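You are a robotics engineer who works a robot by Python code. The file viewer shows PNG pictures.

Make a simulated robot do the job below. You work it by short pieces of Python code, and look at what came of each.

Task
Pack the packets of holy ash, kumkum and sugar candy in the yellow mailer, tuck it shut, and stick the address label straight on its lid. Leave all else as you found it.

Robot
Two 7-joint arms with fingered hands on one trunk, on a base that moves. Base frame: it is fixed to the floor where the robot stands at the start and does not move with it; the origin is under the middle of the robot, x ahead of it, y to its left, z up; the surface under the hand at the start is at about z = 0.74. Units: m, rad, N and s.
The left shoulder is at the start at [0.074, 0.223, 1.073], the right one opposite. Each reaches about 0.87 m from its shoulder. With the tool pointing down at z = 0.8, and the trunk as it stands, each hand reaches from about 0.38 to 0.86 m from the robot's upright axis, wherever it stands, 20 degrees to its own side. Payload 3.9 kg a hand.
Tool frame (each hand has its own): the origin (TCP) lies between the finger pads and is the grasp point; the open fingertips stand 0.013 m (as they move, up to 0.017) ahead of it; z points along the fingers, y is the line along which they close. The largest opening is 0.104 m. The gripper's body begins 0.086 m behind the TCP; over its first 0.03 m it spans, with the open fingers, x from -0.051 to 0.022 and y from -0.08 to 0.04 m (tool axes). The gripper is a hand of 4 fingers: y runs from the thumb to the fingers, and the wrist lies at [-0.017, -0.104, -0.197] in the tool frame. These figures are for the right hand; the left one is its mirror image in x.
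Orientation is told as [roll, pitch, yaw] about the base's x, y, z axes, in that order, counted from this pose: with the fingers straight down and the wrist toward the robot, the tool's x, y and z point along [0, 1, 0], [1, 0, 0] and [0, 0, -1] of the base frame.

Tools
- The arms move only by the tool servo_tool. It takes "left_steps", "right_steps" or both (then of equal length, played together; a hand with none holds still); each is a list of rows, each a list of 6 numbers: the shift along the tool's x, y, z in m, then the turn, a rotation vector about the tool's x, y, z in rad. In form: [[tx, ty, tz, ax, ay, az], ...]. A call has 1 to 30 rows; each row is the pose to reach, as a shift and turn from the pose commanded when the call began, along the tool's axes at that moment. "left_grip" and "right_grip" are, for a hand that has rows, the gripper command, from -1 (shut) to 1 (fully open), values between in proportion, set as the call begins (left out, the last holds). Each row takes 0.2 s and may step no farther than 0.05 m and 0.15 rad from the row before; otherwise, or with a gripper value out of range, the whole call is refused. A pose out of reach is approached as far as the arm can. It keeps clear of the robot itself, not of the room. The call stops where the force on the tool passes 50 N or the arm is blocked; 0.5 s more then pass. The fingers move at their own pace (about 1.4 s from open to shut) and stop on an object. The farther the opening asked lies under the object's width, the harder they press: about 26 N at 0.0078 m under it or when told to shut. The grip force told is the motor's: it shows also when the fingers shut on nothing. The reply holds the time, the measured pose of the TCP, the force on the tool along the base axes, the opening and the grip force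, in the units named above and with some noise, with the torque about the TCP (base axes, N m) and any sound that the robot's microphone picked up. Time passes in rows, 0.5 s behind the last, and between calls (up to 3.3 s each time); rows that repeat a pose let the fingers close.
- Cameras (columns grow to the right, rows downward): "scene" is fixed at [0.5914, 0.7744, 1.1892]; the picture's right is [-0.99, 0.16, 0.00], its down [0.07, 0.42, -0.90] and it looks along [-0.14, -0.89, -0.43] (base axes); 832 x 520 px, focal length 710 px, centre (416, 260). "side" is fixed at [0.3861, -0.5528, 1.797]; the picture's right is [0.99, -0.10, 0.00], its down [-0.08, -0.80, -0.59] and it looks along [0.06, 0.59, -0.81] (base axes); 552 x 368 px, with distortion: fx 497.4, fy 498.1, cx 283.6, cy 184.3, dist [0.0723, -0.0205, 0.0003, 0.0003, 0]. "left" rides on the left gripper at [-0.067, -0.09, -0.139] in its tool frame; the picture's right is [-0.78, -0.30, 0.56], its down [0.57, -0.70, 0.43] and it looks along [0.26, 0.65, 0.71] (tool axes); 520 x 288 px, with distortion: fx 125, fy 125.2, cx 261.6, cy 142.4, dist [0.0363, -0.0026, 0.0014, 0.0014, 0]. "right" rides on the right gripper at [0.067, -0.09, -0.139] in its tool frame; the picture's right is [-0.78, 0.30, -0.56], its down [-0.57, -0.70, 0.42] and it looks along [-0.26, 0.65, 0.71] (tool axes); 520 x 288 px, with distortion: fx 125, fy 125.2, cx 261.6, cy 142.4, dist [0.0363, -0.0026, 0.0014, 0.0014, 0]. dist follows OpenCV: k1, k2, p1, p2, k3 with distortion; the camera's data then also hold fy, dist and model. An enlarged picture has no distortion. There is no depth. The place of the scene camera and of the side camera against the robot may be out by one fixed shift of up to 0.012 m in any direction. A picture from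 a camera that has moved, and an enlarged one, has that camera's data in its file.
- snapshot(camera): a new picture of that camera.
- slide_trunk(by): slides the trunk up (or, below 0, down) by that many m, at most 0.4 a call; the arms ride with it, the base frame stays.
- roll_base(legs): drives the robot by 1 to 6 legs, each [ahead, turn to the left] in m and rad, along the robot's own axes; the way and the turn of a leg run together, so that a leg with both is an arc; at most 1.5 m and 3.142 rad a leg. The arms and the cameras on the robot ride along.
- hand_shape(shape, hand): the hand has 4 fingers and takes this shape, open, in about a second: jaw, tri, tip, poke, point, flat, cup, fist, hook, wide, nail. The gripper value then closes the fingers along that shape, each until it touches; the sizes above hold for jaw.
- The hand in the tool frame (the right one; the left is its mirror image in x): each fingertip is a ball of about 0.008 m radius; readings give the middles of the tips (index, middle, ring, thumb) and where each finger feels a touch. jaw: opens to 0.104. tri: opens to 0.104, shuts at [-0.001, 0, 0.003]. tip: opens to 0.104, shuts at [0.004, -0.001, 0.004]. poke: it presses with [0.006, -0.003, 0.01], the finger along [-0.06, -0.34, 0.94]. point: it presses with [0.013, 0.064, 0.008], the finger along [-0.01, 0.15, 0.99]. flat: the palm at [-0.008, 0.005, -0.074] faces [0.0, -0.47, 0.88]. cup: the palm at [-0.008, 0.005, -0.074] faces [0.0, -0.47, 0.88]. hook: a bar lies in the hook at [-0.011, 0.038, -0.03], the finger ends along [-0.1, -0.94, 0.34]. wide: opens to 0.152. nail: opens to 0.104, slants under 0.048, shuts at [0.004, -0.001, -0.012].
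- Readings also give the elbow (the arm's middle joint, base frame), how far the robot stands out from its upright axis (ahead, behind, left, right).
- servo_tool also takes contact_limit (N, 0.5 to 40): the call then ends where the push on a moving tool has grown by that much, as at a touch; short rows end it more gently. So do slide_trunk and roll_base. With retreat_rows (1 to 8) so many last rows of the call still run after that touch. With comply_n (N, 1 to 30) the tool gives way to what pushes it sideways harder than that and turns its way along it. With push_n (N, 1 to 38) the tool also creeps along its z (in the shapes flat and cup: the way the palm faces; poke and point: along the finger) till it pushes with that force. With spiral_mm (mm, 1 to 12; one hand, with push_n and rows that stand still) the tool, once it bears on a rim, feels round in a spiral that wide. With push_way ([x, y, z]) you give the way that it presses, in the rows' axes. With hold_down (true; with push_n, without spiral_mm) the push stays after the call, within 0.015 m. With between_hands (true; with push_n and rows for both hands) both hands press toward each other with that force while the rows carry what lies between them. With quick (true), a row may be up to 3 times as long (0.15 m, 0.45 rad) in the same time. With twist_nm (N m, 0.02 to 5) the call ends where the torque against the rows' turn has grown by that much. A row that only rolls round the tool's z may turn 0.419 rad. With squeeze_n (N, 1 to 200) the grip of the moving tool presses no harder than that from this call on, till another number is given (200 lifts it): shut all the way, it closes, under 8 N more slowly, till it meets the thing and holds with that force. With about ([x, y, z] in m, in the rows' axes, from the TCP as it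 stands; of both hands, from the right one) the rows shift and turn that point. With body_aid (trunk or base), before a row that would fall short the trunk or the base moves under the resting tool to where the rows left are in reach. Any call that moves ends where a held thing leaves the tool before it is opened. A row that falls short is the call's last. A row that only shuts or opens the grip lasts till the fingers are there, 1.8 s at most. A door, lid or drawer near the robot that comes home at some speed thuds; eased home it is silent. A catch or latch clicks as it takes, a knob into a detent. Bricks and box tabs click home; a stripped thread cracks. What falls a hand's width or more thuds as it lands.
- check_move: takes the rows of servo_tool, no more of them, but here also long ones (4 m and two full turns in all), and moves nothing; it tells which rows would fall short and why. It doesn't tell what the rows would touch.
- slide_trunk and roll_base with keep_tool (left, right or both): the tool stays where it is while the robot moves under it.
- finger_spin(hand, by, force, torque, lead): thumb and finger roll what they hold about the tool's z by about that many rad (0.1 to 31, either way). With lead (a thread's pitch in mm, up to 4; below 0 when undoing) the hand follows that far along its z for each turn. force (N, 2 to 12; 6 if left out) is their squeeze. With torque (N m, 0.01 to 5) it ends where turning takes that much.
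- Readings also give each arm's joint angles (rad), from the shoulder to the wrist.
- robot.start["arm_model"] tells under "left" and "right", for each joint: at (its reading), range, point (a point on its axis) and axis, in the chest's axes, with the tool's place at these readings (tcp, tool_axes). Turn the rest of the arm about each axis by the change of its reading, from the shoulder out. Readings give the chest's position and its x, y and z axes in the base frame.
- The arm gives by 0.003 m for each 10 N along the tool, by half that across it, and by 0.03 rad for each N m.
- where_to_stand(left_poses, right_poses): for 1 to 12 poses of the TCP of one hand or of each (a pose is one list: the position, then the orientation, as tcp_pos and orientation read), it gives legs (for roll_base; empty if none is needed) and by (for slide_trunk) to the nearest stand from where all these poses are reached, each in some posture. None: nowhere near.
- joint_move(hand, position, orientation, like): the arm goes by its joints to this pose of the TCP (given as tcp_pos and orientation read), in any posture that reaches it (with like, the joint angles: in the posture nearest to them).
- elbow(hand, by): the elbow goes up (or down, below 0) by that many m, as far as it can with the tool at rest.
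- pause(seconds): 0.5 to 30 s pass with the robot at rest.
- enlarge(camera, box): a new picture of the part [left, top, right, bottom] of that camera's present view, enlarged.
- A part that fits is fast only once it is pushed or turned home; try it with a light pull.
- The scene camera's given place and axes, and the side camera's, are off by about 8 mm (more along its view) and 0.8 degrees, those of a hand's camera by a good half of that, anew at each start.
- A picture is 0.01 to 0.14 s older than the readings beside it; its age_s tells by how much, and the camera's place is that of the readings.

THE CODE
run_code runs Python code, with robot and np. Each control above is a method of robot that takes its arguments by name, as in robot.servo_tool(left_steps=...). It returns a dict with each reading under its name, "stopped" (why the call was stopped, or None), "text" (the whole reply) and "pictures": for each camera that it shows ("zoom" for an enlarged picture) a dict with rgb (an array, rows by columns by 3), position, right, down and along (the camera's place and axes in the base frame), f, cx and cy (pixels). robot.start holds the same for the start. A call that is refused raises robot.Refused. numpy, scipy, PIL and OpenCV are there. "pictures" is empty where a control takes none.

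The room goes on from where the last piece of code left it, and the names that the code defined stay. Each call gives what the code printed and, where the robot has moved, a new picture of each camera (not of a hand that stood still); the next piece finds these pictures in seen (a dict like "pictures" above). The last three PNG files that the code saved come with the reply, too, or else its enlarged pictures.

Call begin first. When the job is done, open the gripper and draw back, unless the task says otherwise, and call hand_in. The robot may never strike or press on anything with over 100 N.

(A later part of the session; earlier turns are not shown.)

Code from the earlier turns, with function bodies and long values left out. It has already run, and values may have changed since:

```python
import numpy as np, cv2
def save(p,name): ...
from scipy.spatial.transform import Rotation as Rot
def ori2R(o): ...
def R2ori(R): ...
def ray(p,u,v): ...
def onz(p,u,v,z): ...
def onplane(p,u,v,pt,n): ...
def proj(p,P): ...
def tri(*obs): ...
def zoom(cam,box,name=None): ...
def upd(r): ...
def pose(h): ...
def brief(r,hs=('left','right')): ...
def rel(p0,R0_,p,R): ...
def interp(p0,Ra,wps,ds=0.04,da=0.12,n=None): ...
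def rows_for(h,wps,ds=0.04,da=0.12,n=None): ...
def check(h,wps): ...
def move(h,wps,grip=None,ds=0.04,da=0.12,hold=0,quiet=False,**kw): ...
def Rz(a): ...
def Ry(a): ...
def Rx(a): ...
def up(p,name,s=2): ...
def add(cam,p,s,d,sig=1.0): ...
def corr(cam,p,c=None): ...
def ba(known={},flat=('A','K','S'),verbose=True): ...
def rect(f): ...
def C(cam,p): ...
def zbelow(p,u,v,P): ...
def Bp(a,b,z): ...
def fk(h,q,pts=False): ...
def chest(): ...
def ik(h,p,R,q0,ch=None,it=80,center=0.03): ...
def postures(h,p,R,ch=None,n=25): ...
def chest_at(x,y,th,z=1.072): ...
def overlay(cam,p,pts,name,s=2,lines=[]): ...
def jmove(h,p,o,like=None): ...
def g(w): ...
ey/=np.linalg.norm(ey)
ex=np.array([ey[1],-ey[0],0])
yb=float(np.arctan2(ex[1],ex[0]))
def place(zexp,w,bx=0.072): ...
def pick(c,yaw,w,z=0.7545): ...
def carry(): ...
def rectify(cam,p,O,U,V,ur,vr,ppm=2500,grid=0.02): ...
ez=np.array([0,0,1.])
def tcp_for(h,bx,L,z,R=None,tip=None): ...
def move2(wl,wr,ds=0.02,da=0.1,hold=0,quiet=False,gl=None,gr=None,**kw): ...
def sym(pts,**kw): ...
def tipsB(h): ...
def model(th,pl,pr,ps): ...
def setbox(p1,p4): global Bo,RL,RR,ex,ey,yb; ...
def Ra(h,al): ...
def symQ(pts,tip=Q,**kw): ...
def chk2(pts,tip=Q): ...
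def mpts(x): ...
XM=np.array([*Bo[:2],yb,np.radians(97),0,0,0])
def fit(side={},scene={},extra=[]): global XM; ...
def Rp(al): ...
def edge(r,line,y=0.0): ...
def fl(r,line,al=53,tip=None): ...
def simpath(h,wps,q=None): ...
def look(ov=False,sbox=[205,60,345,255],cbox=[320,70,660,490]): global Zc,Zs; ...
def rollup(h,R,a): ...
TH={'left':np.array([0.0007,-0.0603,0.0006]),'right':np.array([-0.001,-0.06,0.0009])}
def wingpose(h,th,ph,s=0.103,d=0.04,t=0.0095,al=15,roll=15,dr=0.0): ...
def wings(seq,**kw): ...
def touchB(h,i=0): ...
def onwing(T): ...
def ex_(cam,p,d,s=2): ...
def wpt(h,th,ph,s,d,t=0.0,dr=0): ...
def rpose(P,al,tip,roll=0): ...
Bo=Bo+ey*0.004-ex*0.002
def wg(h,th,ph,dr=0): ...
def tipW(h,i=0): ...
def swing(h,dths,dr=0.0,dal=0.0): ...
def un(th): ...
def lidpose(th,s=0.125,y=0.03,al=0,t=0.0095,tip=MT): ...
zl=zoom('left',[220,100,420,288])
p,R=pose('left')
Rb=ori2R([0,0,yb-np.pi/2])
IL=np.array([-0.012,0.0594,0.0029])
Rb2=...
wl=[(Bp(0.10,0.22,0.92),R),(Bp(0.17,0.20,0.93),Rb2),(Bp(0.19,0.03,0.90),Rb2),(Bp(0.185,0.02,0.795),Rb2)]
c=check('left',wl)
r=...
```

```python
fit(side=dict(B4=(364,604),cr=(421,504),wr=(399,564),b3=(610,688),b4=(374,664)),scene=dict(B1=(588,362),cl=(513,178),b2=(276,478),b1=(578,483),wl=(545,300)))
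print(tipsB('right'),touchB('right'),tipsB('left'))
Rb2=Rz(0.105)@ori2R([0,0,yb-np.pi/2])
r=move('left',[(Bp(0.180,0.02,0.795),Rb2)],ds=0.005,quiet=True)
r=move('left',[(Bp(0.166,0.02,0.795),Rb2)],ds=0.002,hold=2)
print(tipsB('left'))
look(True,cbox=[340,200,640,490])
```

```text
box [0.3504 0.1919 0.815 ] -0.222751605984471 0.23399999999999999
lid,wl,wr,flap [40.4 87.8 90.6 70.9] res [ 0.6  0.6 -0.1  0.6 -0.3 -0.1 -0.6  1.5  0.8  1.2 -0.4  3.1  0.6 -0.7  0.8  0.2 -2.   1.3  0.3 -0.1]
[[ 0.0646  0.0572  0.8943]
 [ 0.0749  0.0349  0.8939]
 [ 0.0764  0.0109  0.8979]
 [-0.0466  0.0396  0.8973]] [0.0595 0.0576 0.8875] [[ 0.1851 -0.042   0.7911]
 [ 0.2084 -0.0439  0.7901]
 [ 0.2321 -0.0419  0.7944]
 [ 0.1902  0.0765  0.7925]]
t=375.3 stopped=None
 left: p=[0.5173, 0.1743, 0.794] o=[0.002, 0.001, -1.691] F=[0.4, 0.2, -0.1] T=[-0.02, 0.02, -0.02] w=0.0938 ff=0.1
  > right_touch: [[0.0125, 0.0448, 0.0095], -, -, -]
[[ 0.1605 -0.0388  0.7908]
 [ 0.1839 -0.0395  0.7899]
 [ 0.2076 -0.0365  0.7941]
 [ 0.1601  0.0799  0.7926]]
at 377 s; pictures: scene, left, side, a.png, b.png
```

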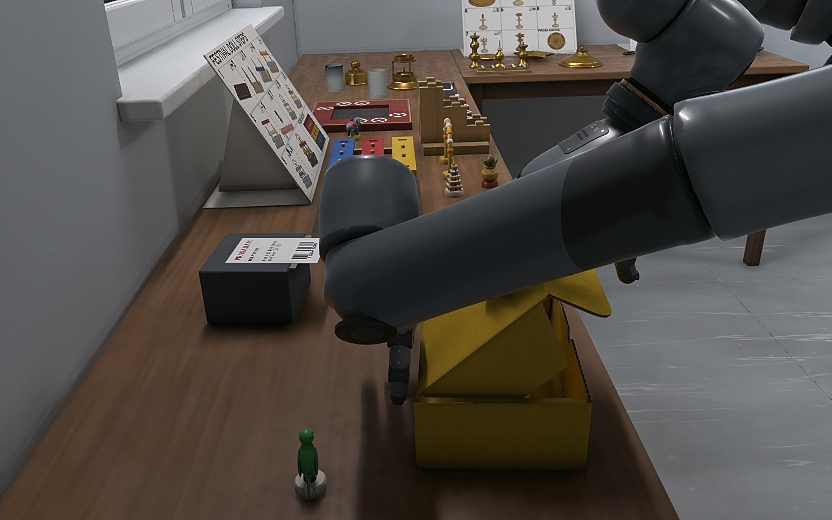

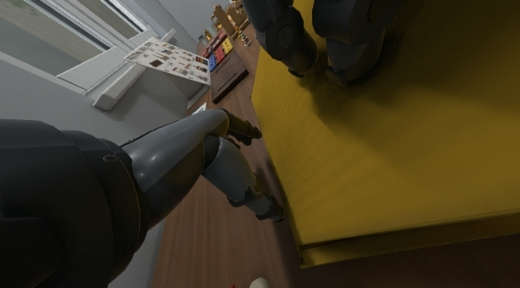

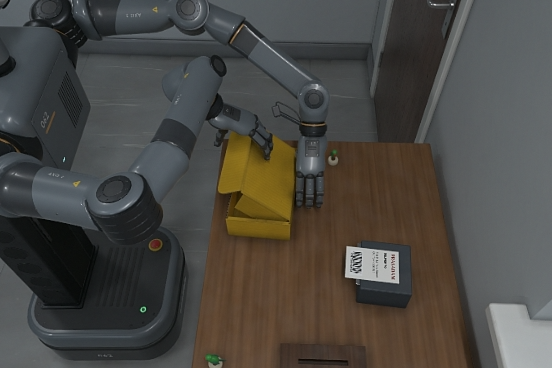

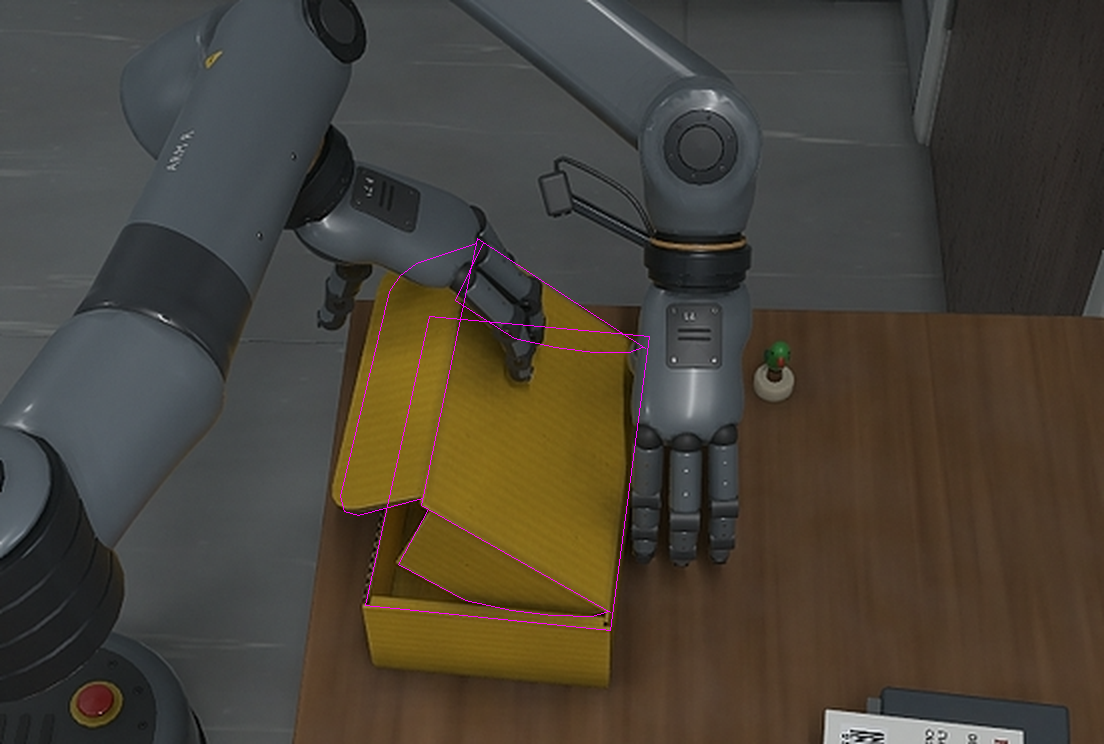

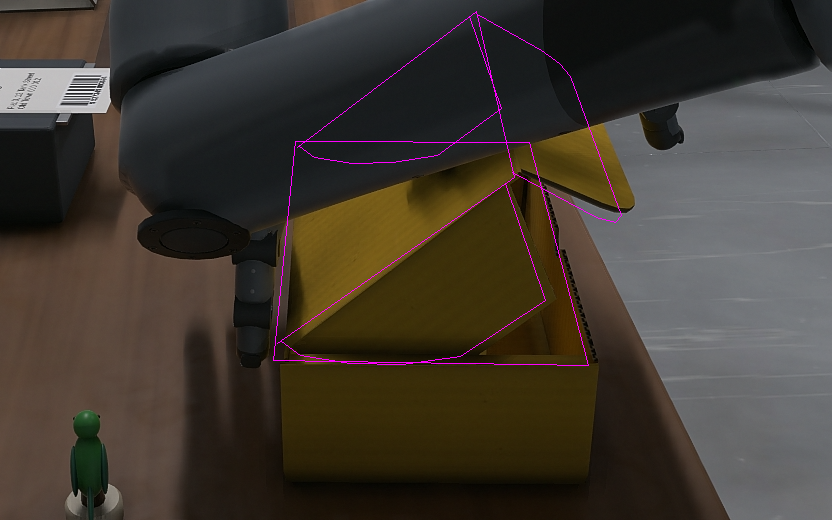

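```python
fit(side=dict(B4=(362,604),cr=(418,504),wr=(396,565),b3=(608,687),b4=(372,664)),scene=dict(B1=(598,361),cl=(520,174),b2=(285,480),b1=(587,483),wl=(555,298)))
HB=lambda y=0: Bp(0.149,y,0.8165)
def Tpt(th,ps,d,t=0.0095,y=0):
    u,n=un(th); ps=np.radians(ps); return HB(y)+u*0.144+(u*np.cos(ps)+n*np.sin(ps))*d+(u*np.sin(ps)-n*np.cos(ps))*t
r=move('right',[lidpose(38,s=0.112,y=-0.008)],ds=0.004,hold=1)
w=0.066; MT2=np.array([-0.011,0.041,0.004])
r=move('right',[lidpose(38,s=0.112,y=-0.008,tip=MT2)],ds=0.007,grip=g(w),hold=4)
print(r['right_fingertips'],tipsB('right'),tipsB('left'))
T=Tpt(38,71,0.05); print((T-Bo)@ex,T[2])
XM[3]=np.radians(38); look(True,cbox=[340,200,640,490])
zr=zoom('right',[160,100,360,280]); overlay('right',zr,[],'c.png',lines=model(*np.degrees(XM[3:])))
```

```text
box [0.347  0.1919 0.815 ] -0.20940073743861431 0.23399999999999999
lid,wl,wr,flap [41.3 86.  88.9 70.9] res [ 0.1  0.9  1.  -0.2 -0.4 -0.1 -0.8  1.   0.4  1.6 -0.4  3.3  0.8 -0.3  1.1  0.1 -1.5  0.4 -0.   0. ]
t=382.1 stopped=None
 right: p=[0.3546, 0.1935, 0.8964] o=[0.002, -0.006, -0.2] F=[1.3, 0.3, 0.4] T=[0.0, -0.03, 0.01] w=0.1034 ff=0.1
  > right_touch: [[0.012, 0.0541, 0.0082], [-0.0119, 0.0551, 0.0082], -, -]
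t=383.9 stopped=stopped in row 6 (right hand): the held thing left the tool; the commanded pose is now the measured one
 right: p=[0.3723, 0.1885, 0.8978] o=[0.001, 0.002, -0.21] F=[0.2, -0.5, 0.9] T=[-0.01, 0.0, -0.02] w=0.0864 ff=5.4
  > right_touch: [[0.0104, 0.0393, 0.009], -, -, [-0.0002, -0.0424, 0.0109]]
[[0.0111, 0.0446, 0.0058], [-0.0108, 0.0533, 0.0042], [-0.0349, 0.0464, 0.0009], [0.0008, -0.0462, 0.0033]] [[ 0.07    0.013   0.8919]
 [ 0.0787 -0.0089  0.8935]
 [ 0.0718 -0.033   0.8968]
 [-0.0208  0.0028  0.8946]] [[ 0.1631 -0.0403  0.7909]
 [ 0.1865 -0.0413  0.79  ]
 [ 0.2101 -0.0386  0.7942]
 [ 0.1642  0.0784  0.7927]]
-0.011581147749281937 0.885890671091625
at 386 s; pictures: scene, right, side, a.png, b.png, c.png
```

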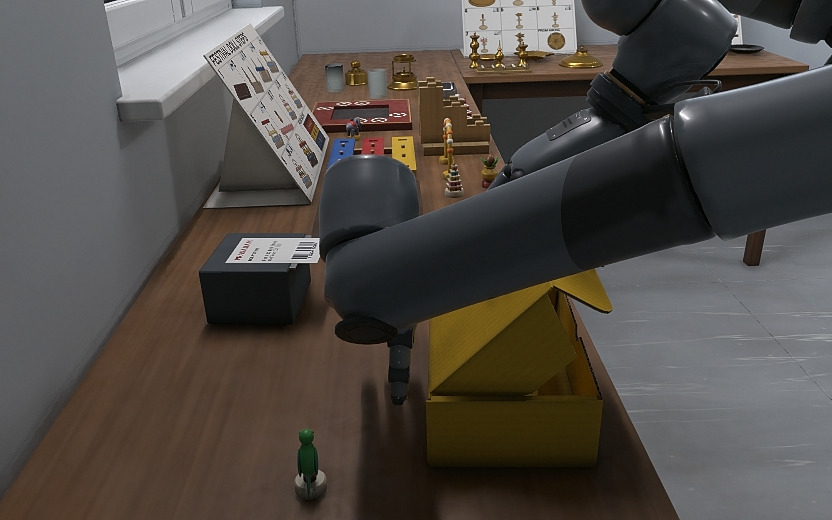

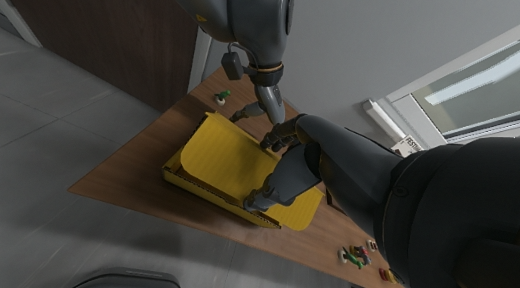

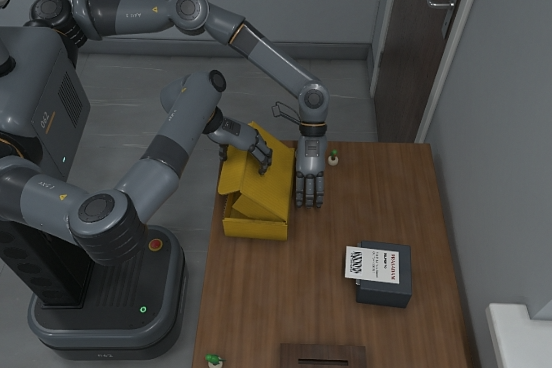

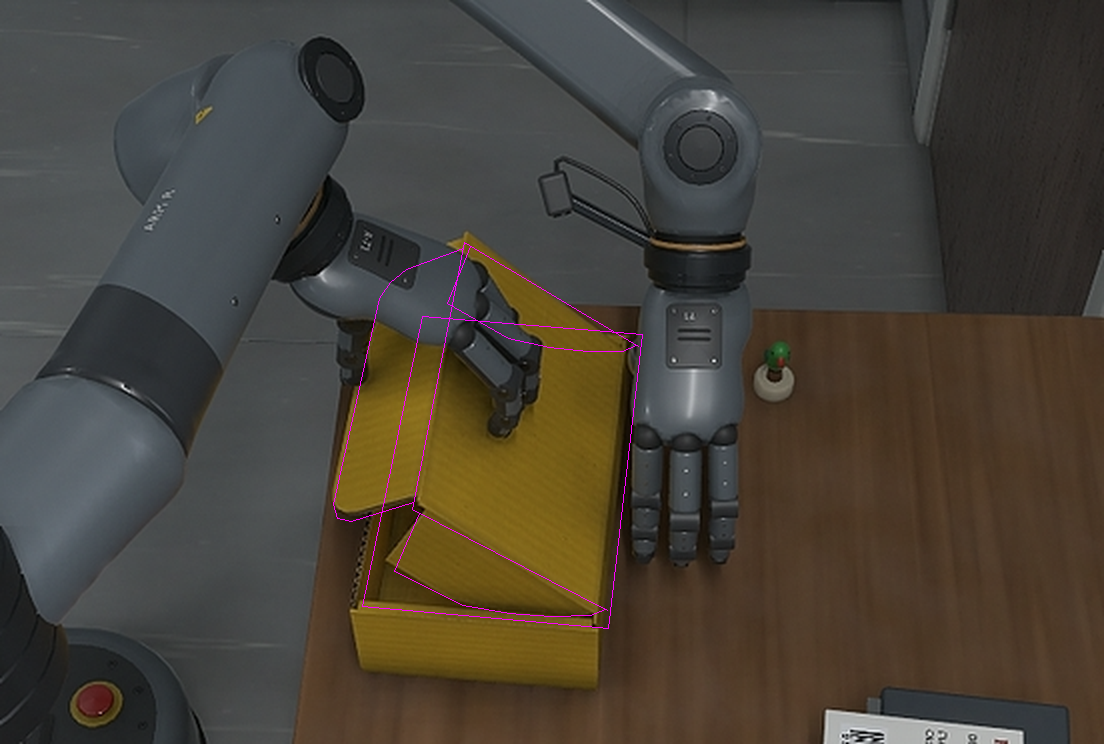

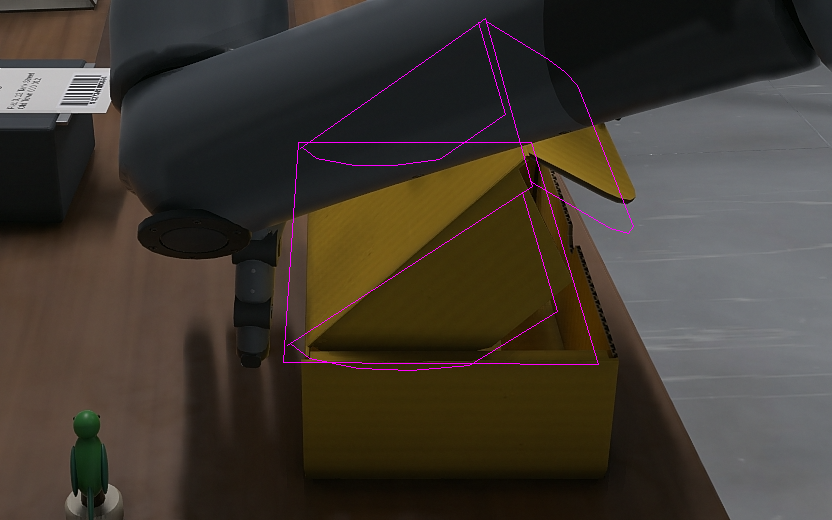

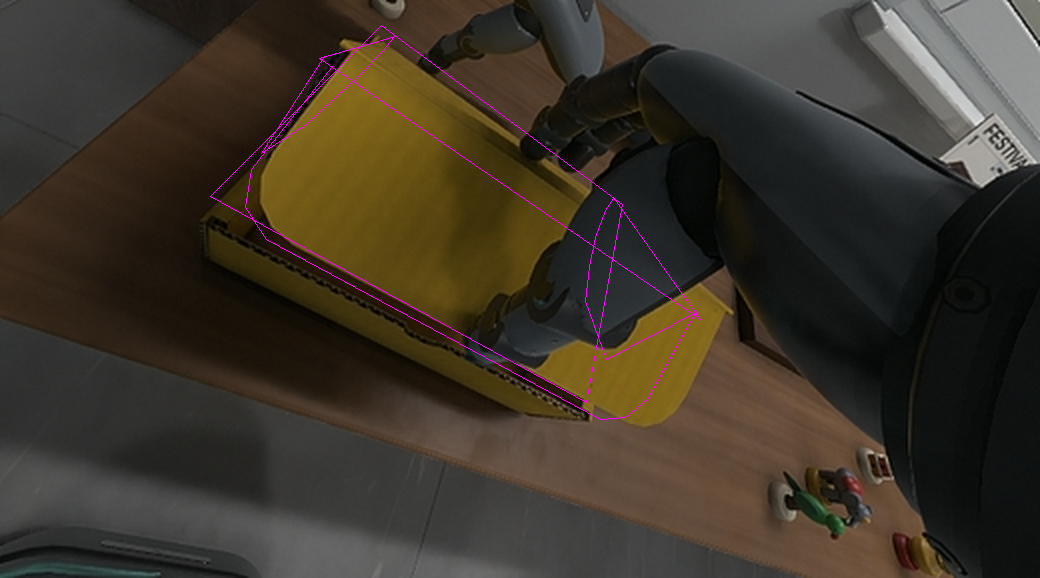

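```python
FT=np.array([-0.011,0.048,0.004]); TT=np.array([0.0,-0.049,0.003])
r=move('right',[lidpose(39,s=0.108,y=-0.010,al=10,tip=FT),lidpose(36,s=0.095,y=-0.010,al=10,tip=FT)],ds=0.003,da=0.04,grip=g(0.080),hold=3)
print(r['right_fingertips'],tipsB('right'))
XM[3]=np.radians(38); look(True,cbox=[380,230,640,490])
zr=zoom('right',[160,100,360,280]); overlay('right',zr,[],'c.png',lines=model(*np.degrees(XM[3:])))
```

```text
t=390.8 stopped=stopped in row 13 (right hand): the held thing left the tool; the commanded pose is now the measured one
 right: p=[0.3752, 0.1878, 0.8772] o=[-0.003, -0.171, -0.209] F=[-0.9, 0.5, 1.3] T=[0.02, 0.1, 0.03] w=0.0779 ff=0.0
  > right_touch: [-, -, -, [0.0004, -0.0457, 0.0079]]
[[0.0105, 0.0468, 0.003], [-0.011, 0.0473, 0.0038], [-0.0332, 0.0486, 0.0011], [0.0005, -0.0482, 0.0021]] [[ 0.075   0.0124  0.8822]
 [ 0.0757 -0.0091  0.8815]
 [ 0.0765 -0.0313  0.8845]
 [-0.0187  0.0023  0.8669]]
at 393 s; pictures: scene, right, side, a.png, b.png, c.png
```

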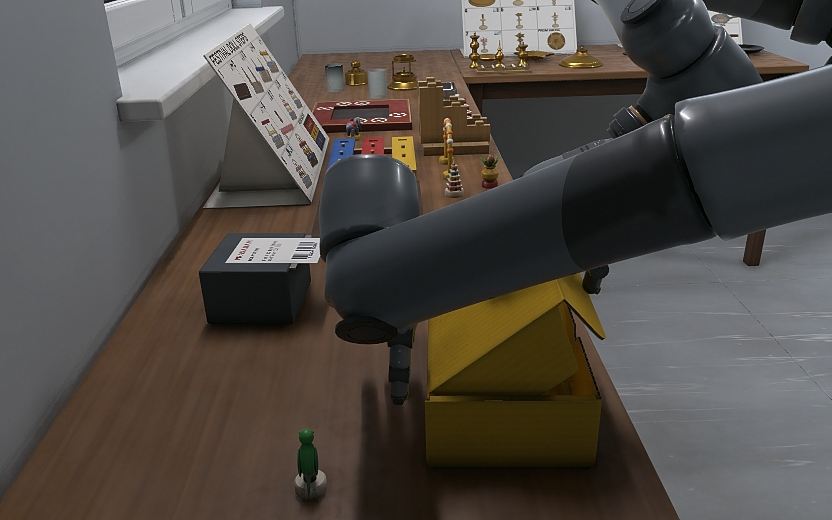

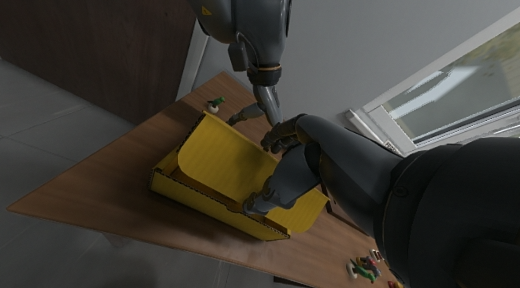

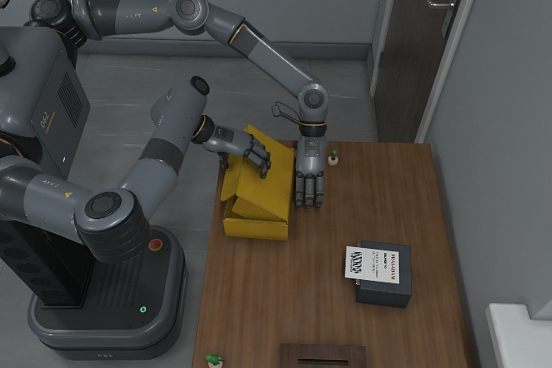

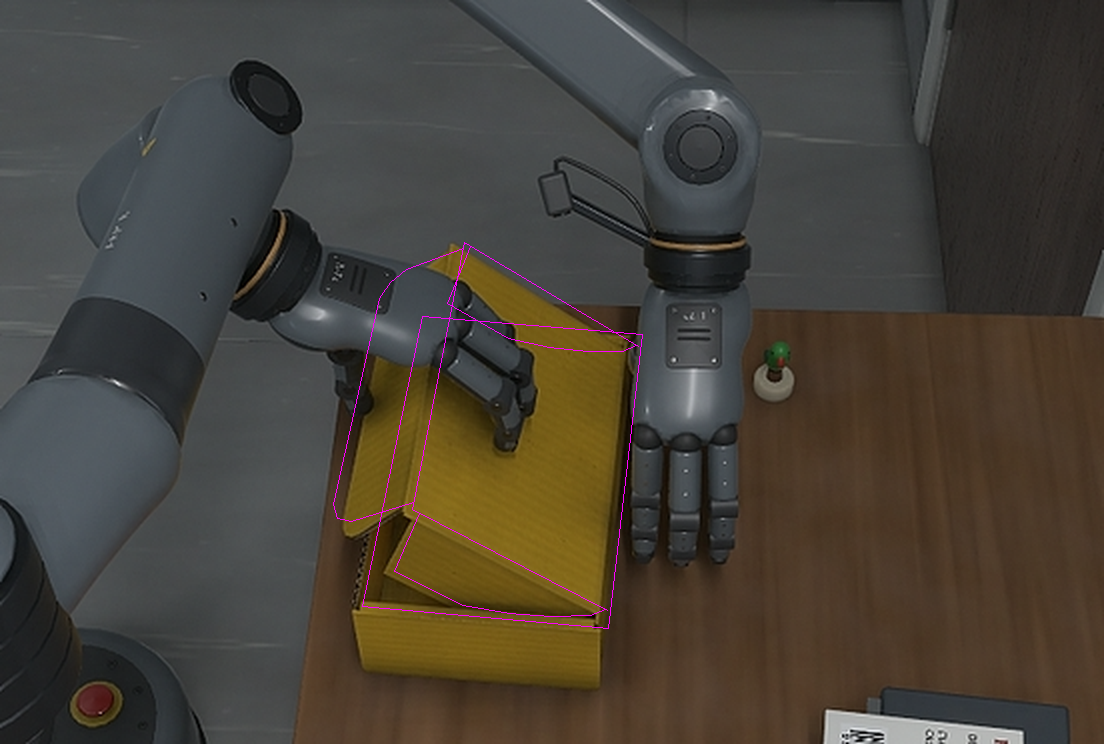

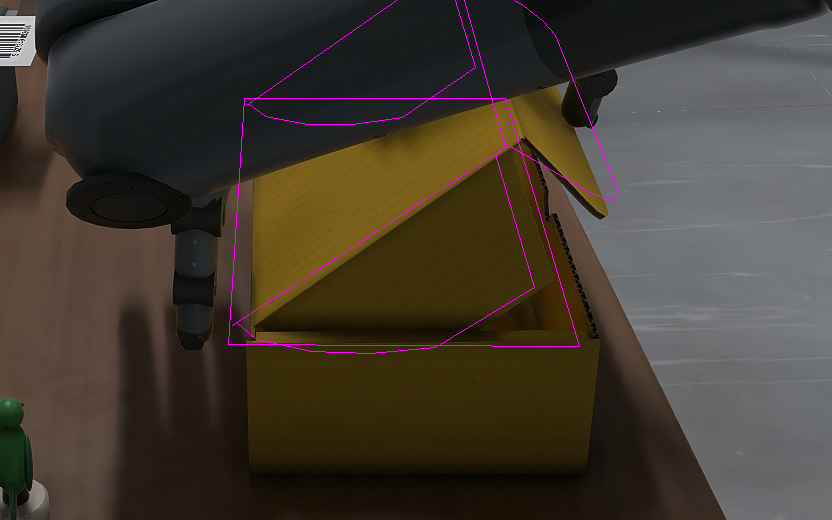

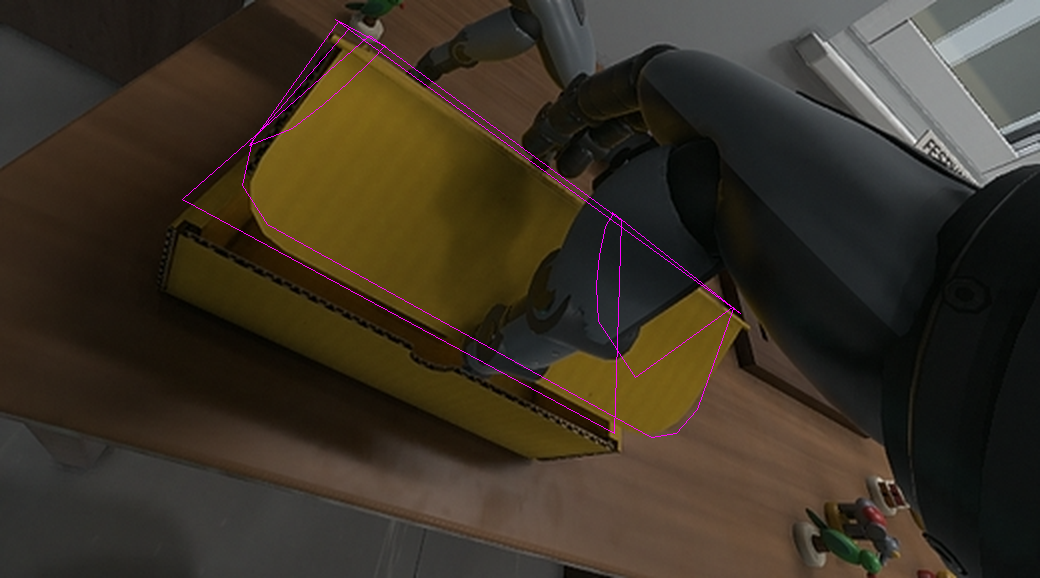

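```python
def cpose(th,ps,d,y=0.001):
    T=Tpt(th,ps,d,y=y); u,n=un(th); v=T-HB(y); D=np.hypot(*(FT-TT)[1:]); dn=v@n+0.0095
    s=v@u-np.sqrt(D*D-dn*dn); F=HB(y)+u*s-n*0.0095
    al=np.degrees(np.arctan2((F-T)[2],(F-T)@ex)); R=Rp(al)
    return (T-R@TT,R)
FT=np.array([-0.011,0.047,0.0038]); TT=np.array([0.0005,-0.0482,0.0021])
r=move('right',[cpose(37,92,0.045),cpose(36,102,0.040),cpose(35,110,0.038)],ds=0.003,da=0.03,hold=4)
print(r['right_fingertips'],tipsB('right')); brief(r,('left',))
XM[3]=np.radians(35); XM[6]=np.radians(110); look(True,cbox=[440,250,640,440])
zr=zoom('right',[160,100,360,280]); overlay('right',zr,[],'c.png',lines=model(*np.degrees(XM[3:])))
```

```text
t=398.0 stopped=None
 right: p=[0.4065, 0.179, 0.8643] o=[-0.003, 0.06, -0.209] F=[-1.4, 0.6, 4.7] T=[-0.09, -0.23, 0.0] w=0.0779 ff=0.0
  > right_touch: [[0.0116, 0.0444, 0.0094], [-0.0129, 0.0483, 0.0125], -, [0.0003, -0.0427, 0.0051]]
[[0.0104, 0.0477, 0.0037], [-0.011, 0.0473, 0.0038], [-0.0332, 0.0486, 0.0011], [-0.0001, -0.0477, 0.0033]] [[ 0.1082  0.0102  0.8577]
 [ 0.1078 -0.0112  0.8577]
 [ 0.1093 -0.0334  0.8604]
 [ 0.013  -0.0004  0.8639]]
t=398.0 stopped=None
 left: p=[0.5167, 0.1758, 0.7935] o=[0.002, 0.001, -1.691] F=[0.5, -0.2, -0.3] T=[-0.03, 0.0, 0.02] w=0.0938 ff=0.2
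  > right_touch: [[0.0116, 0.0444, 0.0094], [-0.0129, 0.0483, 0.0125], -, [0.0003, -0.0427, 0.0051]]
at 400 s; pictures: scene, right, side, a.png, b.png, c.png
```

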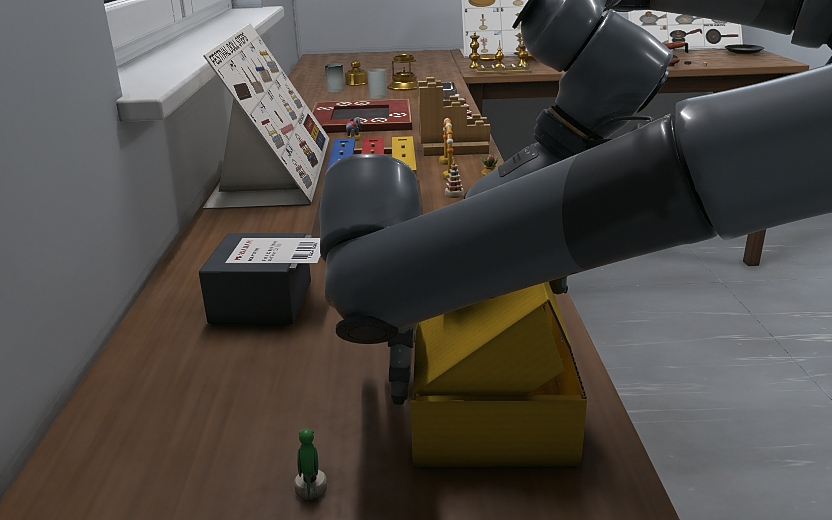

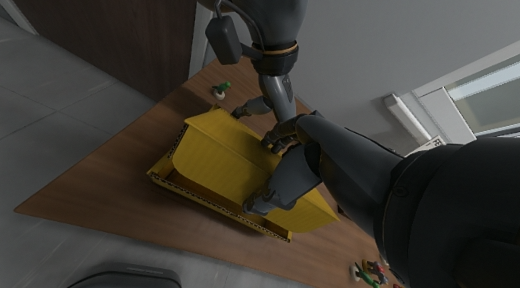

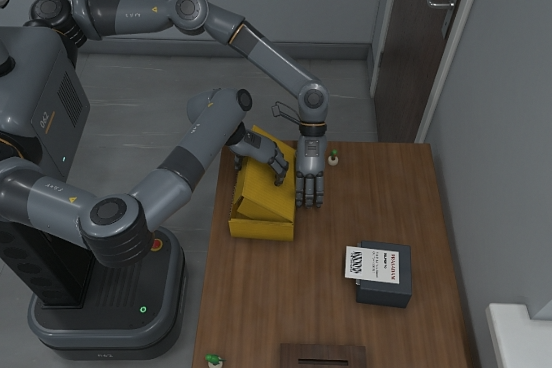

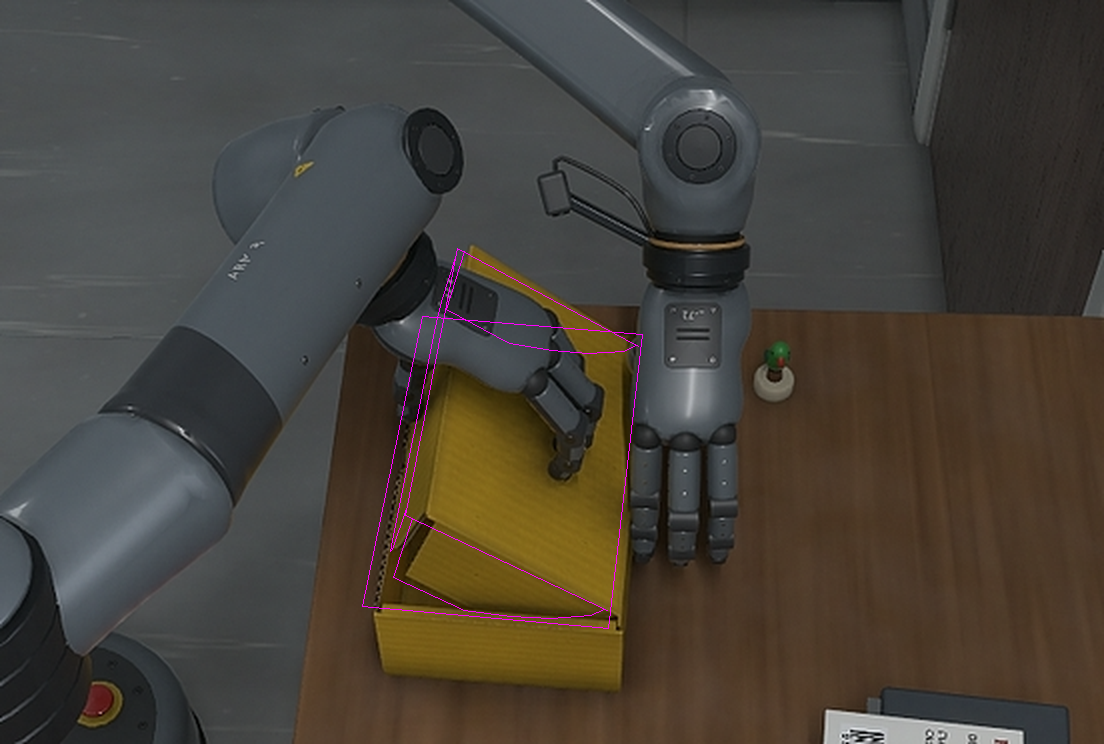

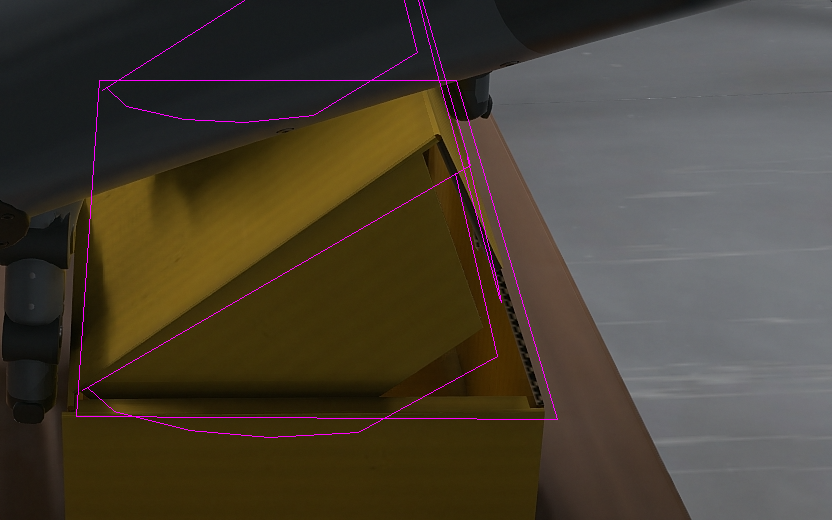

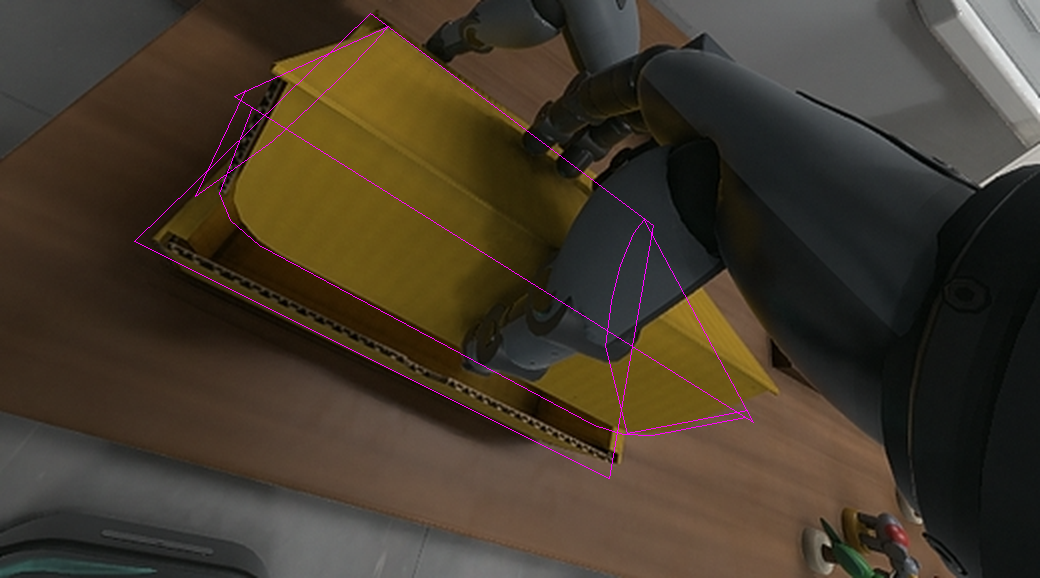

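```python
fit(side=dict(B4=(374,610),cr=(429,516),cl=(472,246),wr=(407,570),b3=(620,689),b4=(384,670)),scene=dict(B1=(545,409),cl=(439,136),wl=(484,323)),extra=ex_('right',zr,dict(fl=(262,243),cl=(274,68),cr=(778,393),B1=(153,238),B4=(620,463))))
overlay('right',zr,[],'c.png',lines=model(*np.degrees(XM[3:])))
print(tipsB('right'),touchB('right',3),touchB('right',1))
th,ps=XM[3],XM[6]; print('r',np.sqrt(0.144**2+0.064**2+2*0.144*0.064*np.cos(ps)))
Tt=touchB('right',3); a,b=Tt[0]-0.1485,Tt[2]-0.8165; uu=-a*np.cos(th)+b*np.sin(th)-0.144; nn=-a*np.sin(th)-b*np.cos(th); print('d',np.hypot(uu,nn),'psi',np.degrees(np.arctan2(nn,uu)))
```

```text
box [0.3514 0.1865 0.815 ] -0.18733108873589166 0.23400000000000004
lid,wl,wr,flap [ 38.9  87.   93.  104.5] res [-0.1  1.5 -1.4 -1.1 -1.  -0.8 -0.1 -0.  -0.7  1.2 -0.   2.1  0.2  1.9  0.5  0.1 -1.8  0.2  4.7  1.3 -0.1 -0.7  0.  -1.8  0.2  1.2 -0.7 -0.2]
[[ 0.1032  0.0122  0.8577]
 [ 0.1023 -0.0092  0.8577]
 [ 0.1033 -0.0314  0.8604]
 [ 0.0078  0.0038  0.8639]] [0.0127 0.0041 0.8618] [ 0.1028 -0.0111  0.849 ]
r 0.14219619794489816
d 0.05114917097195742 psi 101.16778181348765
at 400 s; pictures: a.png, b.png, c.png
```

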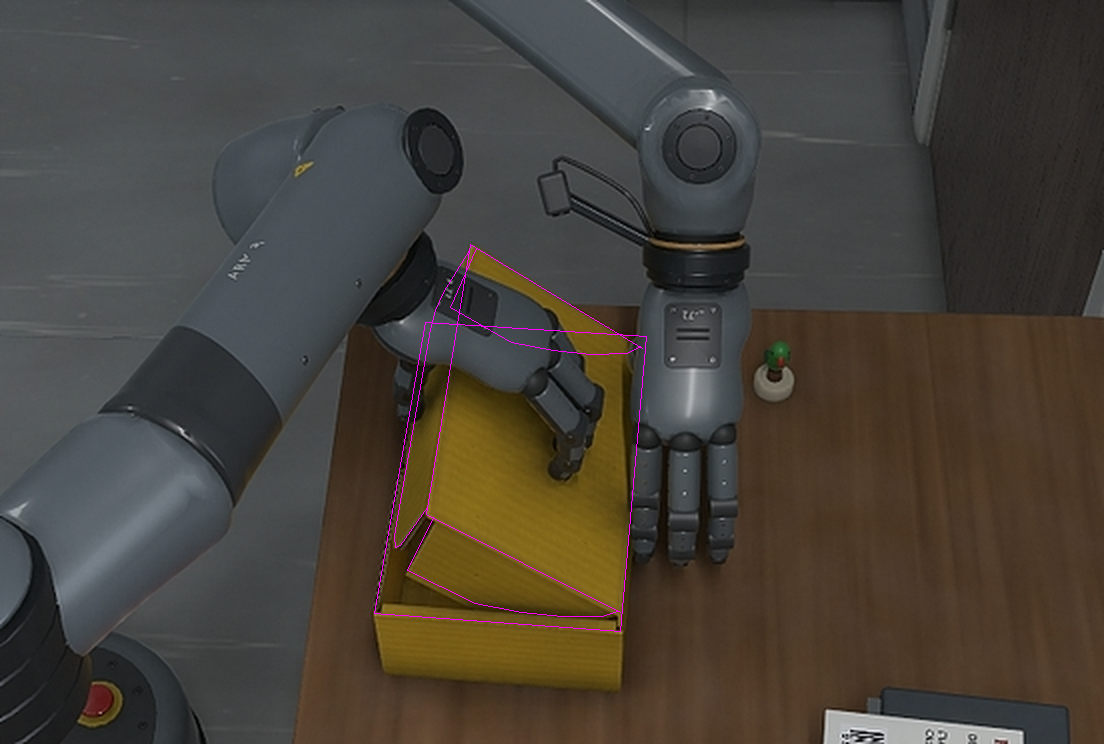

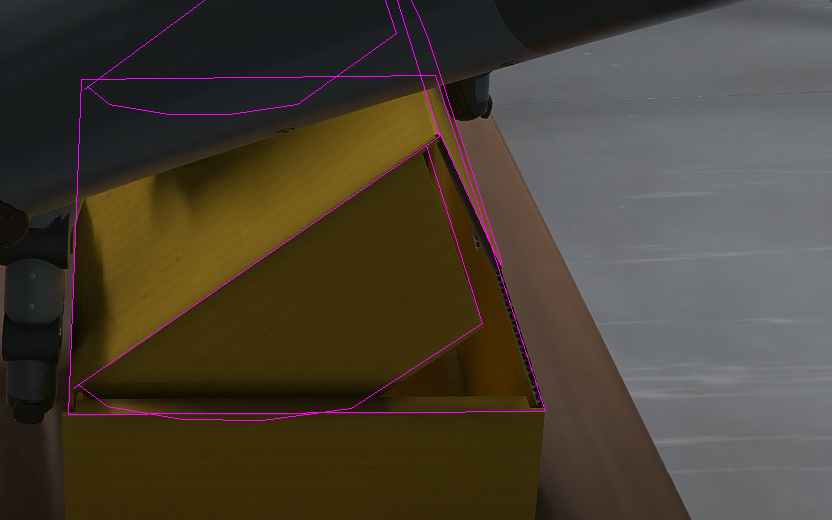

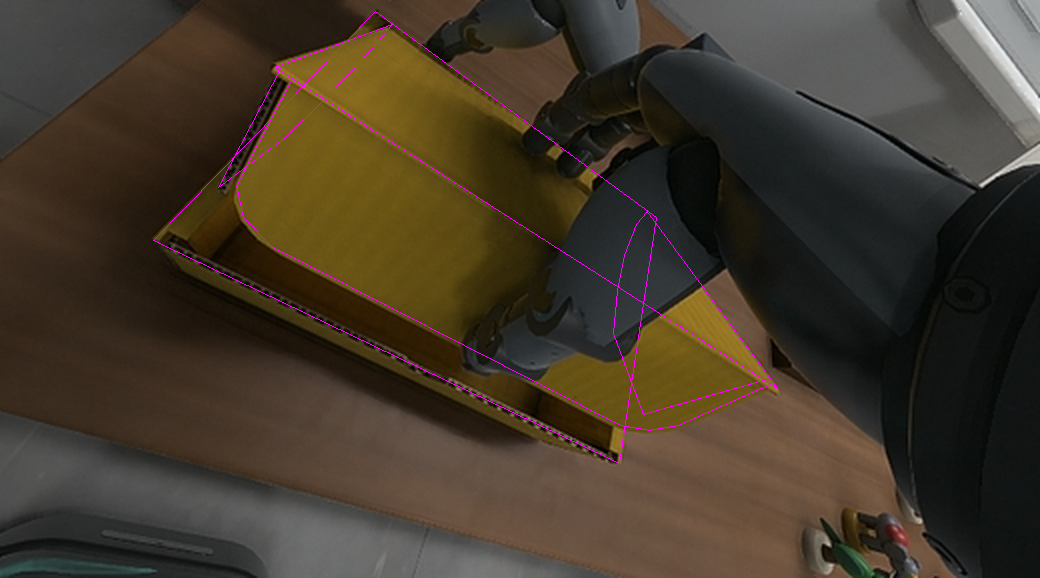

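```python
def hrot(p,R,deg):
    M=Rot.from_rotvec(-ey*np.radians(deg)).as_matrix(); H=Bp(0.149,0,0.815); return H+M@(p-H),M@R
p,R=pose('right'); u,n=un(39)
p1=p-u*0.005-ey*0.003
r=move('right',[(p1,R),hrot(p1,R,4),hrot(p1,R,9)],ds=0.002,da=0.02,hold=4)
print(tipsB('right'),touchB('right',3)); brief(r,('left',))
XM[3]=np.radians(30); XM[6]=np.radians(109); look(True,cbox=[440,250,640,440])
zr=zoom('right',[160,100,360,280]); overlay('right',zr,[],'c.png',lines=model(*np.degrees(XM[3:])))
```

```text
t=405.4 stopped=None
 right: p=[0.4032, 0.1773, 0.8474] o=[0.01, -0.093, -0.212] F=[-0.9, 0.4, 4.3] T=[-0.17, -0.21, 0.0] w=0.0762 ff=0.0
  > left_touch: [[-0.0199, 0.0515, -0.0149], -, -, -]
  > right_touch: [-, [-0.0154, 0.0483, 0.0123], -, [0.0007, -0.0425, 0.0044]]
[[ 0.0997  0.0103  0.8487]
 [ 0.0998 -0.0115  0.8479]
 [ 0.1003 -0.0338  0.8505]
 [ 0.0044  0.0025  0.8394]] [0.0108 0.0024 0.8391]
t=405.4 stopped=None
 left: p=[0.517, 0.1759, 0.7934] o=[0.0, 0.003, -1.691] F=[0.5, -0.3, -0.5] T=[0.0, 0.06, 0.05] w=0.0942 ff=0.0
  > left_touch: [[-0.0199, 0.0515, -0.0149], -, -, -]
  > right_touch: [-, [-0.0154, 0.0483, 0.0123], -, [0.0007, -0.0425, 0.0044]]
at 407 s; pictures: scene, right, side, a.png, b.png, c.png
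```

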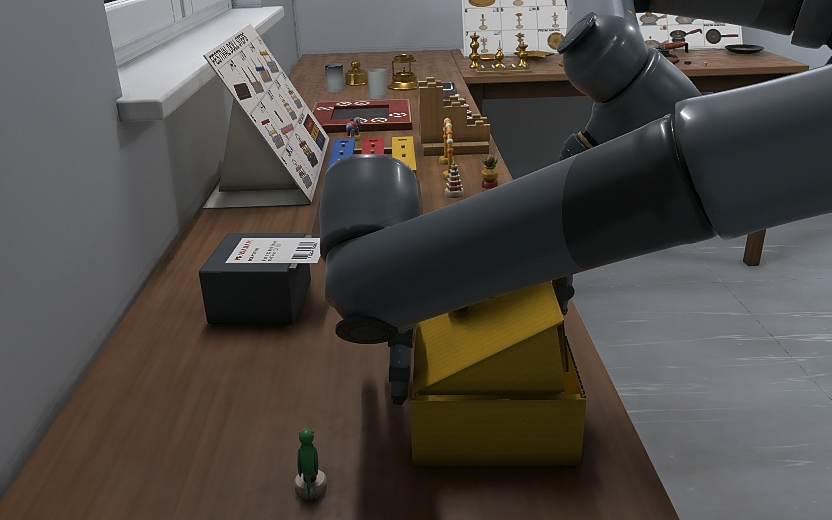

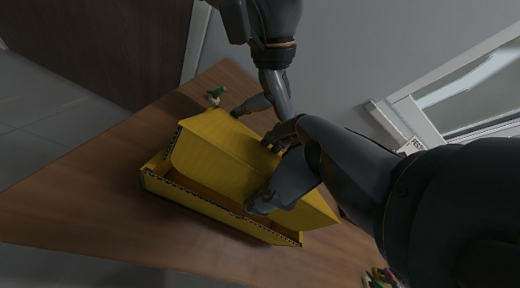

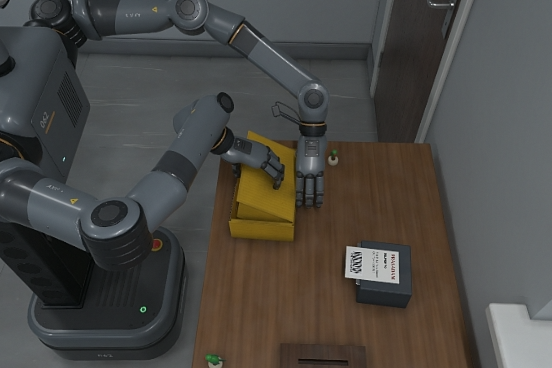

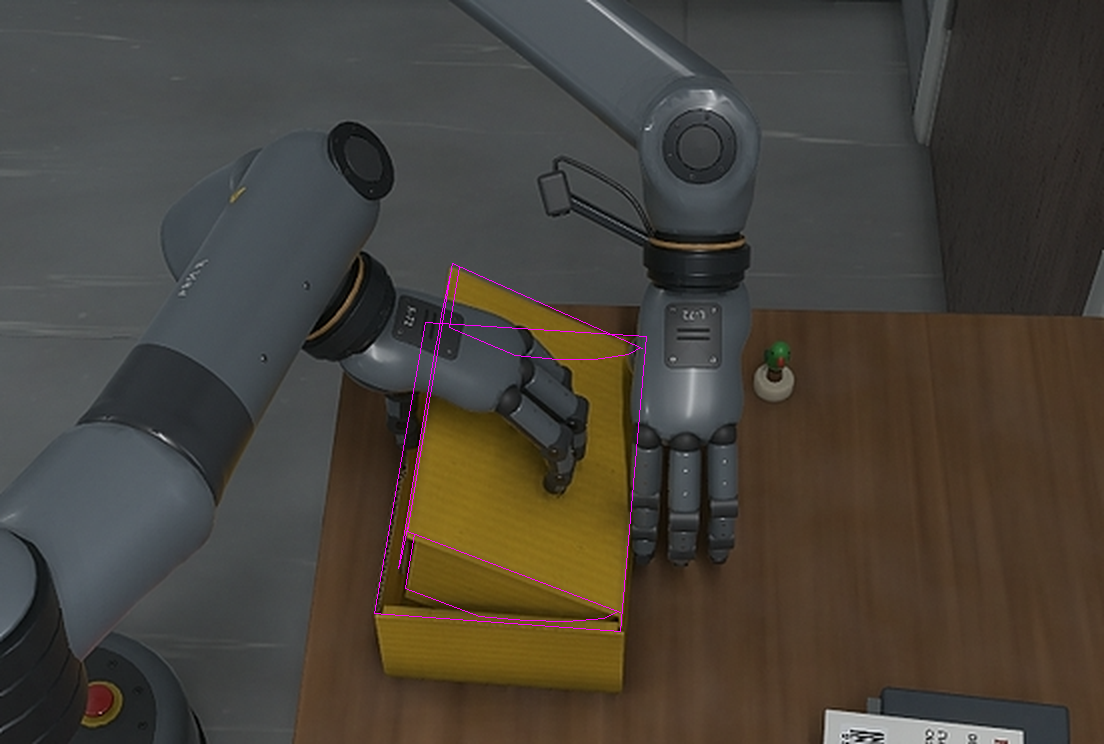

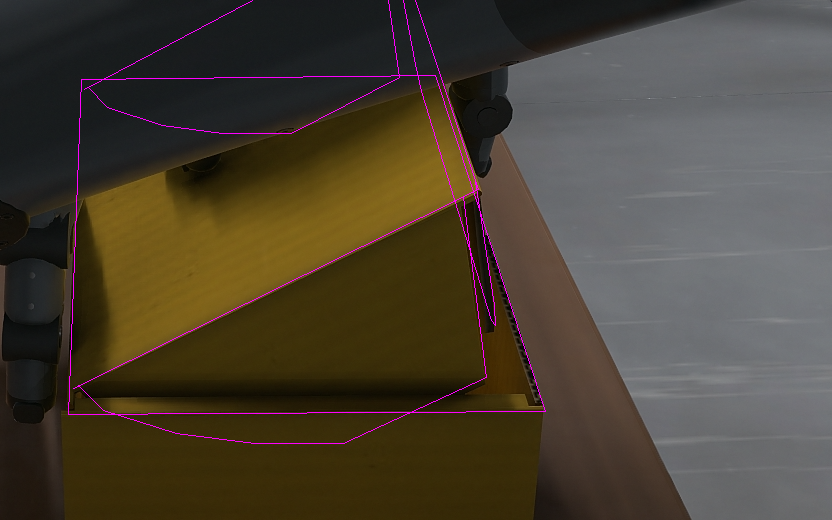

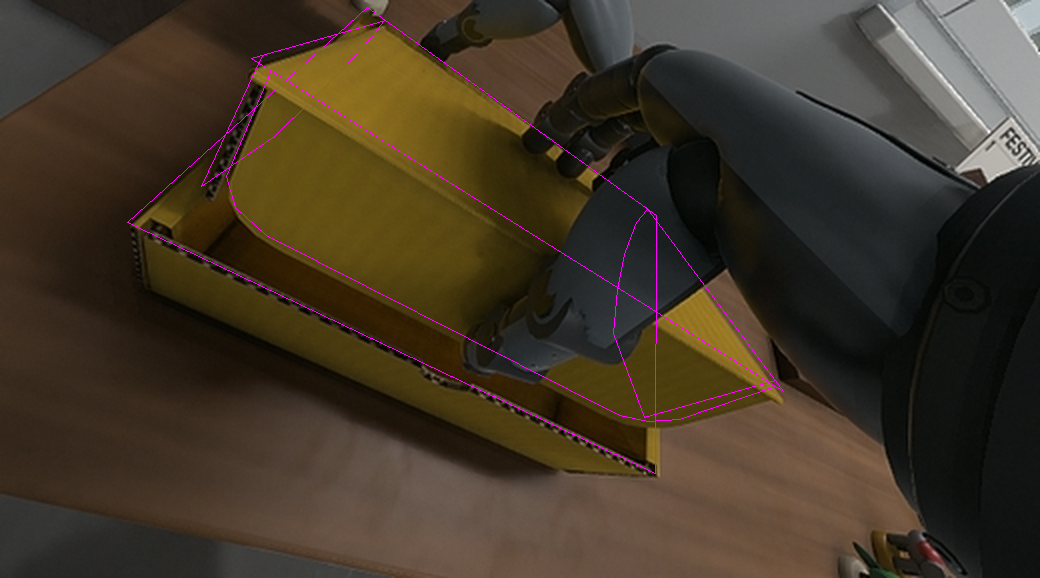

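```python
p,R=pose('right')
r=move('right',[hrot(p,R,5.5)],ds=0.002,da=0.02,hold=2,contact_limit=4)
print(tipsB('right'))
p,R=pose('right'); T=tipW('right',3); M=Rot.from_rotvec(ey*np.radians(5)).as_matrix()
r=move('right',[(T+M@(p-T),M@R)],ds=0.002,da=0.012,hold=3,contact_limit=6)
print(tipsB('right'))
XM[3]=np.radians(16); XM[6]=np.radians(105); look(True,cbox=[440,250,640,440])
zr=zoom('right',[160,100,360,280]); overlay('right',zr,[],'c.png')
```

```text
t=411.1 stopped=None
 right: p=[0.4016, 0.1774, 0.8399] o=[0.006, -0.188, -0.208] F=[-0.6, 1.2, 3.6] T=[-0.13, -0.25, 0.02] w=0.0791 ff=0.1
  > left_touch: [[-0.0199, 0.051, -0.015], -, -, -]
  > right_touch: [[0.0111, 0.0436, 0.0094], [-0.0142, 0.0477, 0.0131], -, [0.0009, -0.042, 0.0036]]
[[ 0.0993  0.0097  0.8452]
 [ 0.098  -0.0116  0.8449]
 [ 0.0984 -0.0338  0.8477]
 [ 0.0038  0.0021  0.8273]]
t=413.6 stopped=stopped in row 9 (right hand): the force on the tool changed by as much as was asked; the commanded pose now lies on the row's line, as far along as the tool got
 right: p=[0.4008, 0.1763, 0.8372] o=[0.001, -0.116, -0.207] F=[-3.0, 1.1, 2.5] T=[-0.07, -0.08, -0.05] w=0.0811 ff=0.1
  > left_touch: [[-0.0201, 0.0517, -0.0152], -, -, -]
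  > right_touch: [-, [-0.0116, 0.0487, 0.0133], -, [0.0002, -0.0431, 0.0038]]
[[ 0.0983  0.009   0.8383]
 [ 0.0977 -0.0128  0.8389]
 [ 0.0982 -0.035   0.8417]
 [ 0.0006 -0.0002  0.8286]]
at 415 s; pictures: scene, right, side, a.png, b.png, c.png
```

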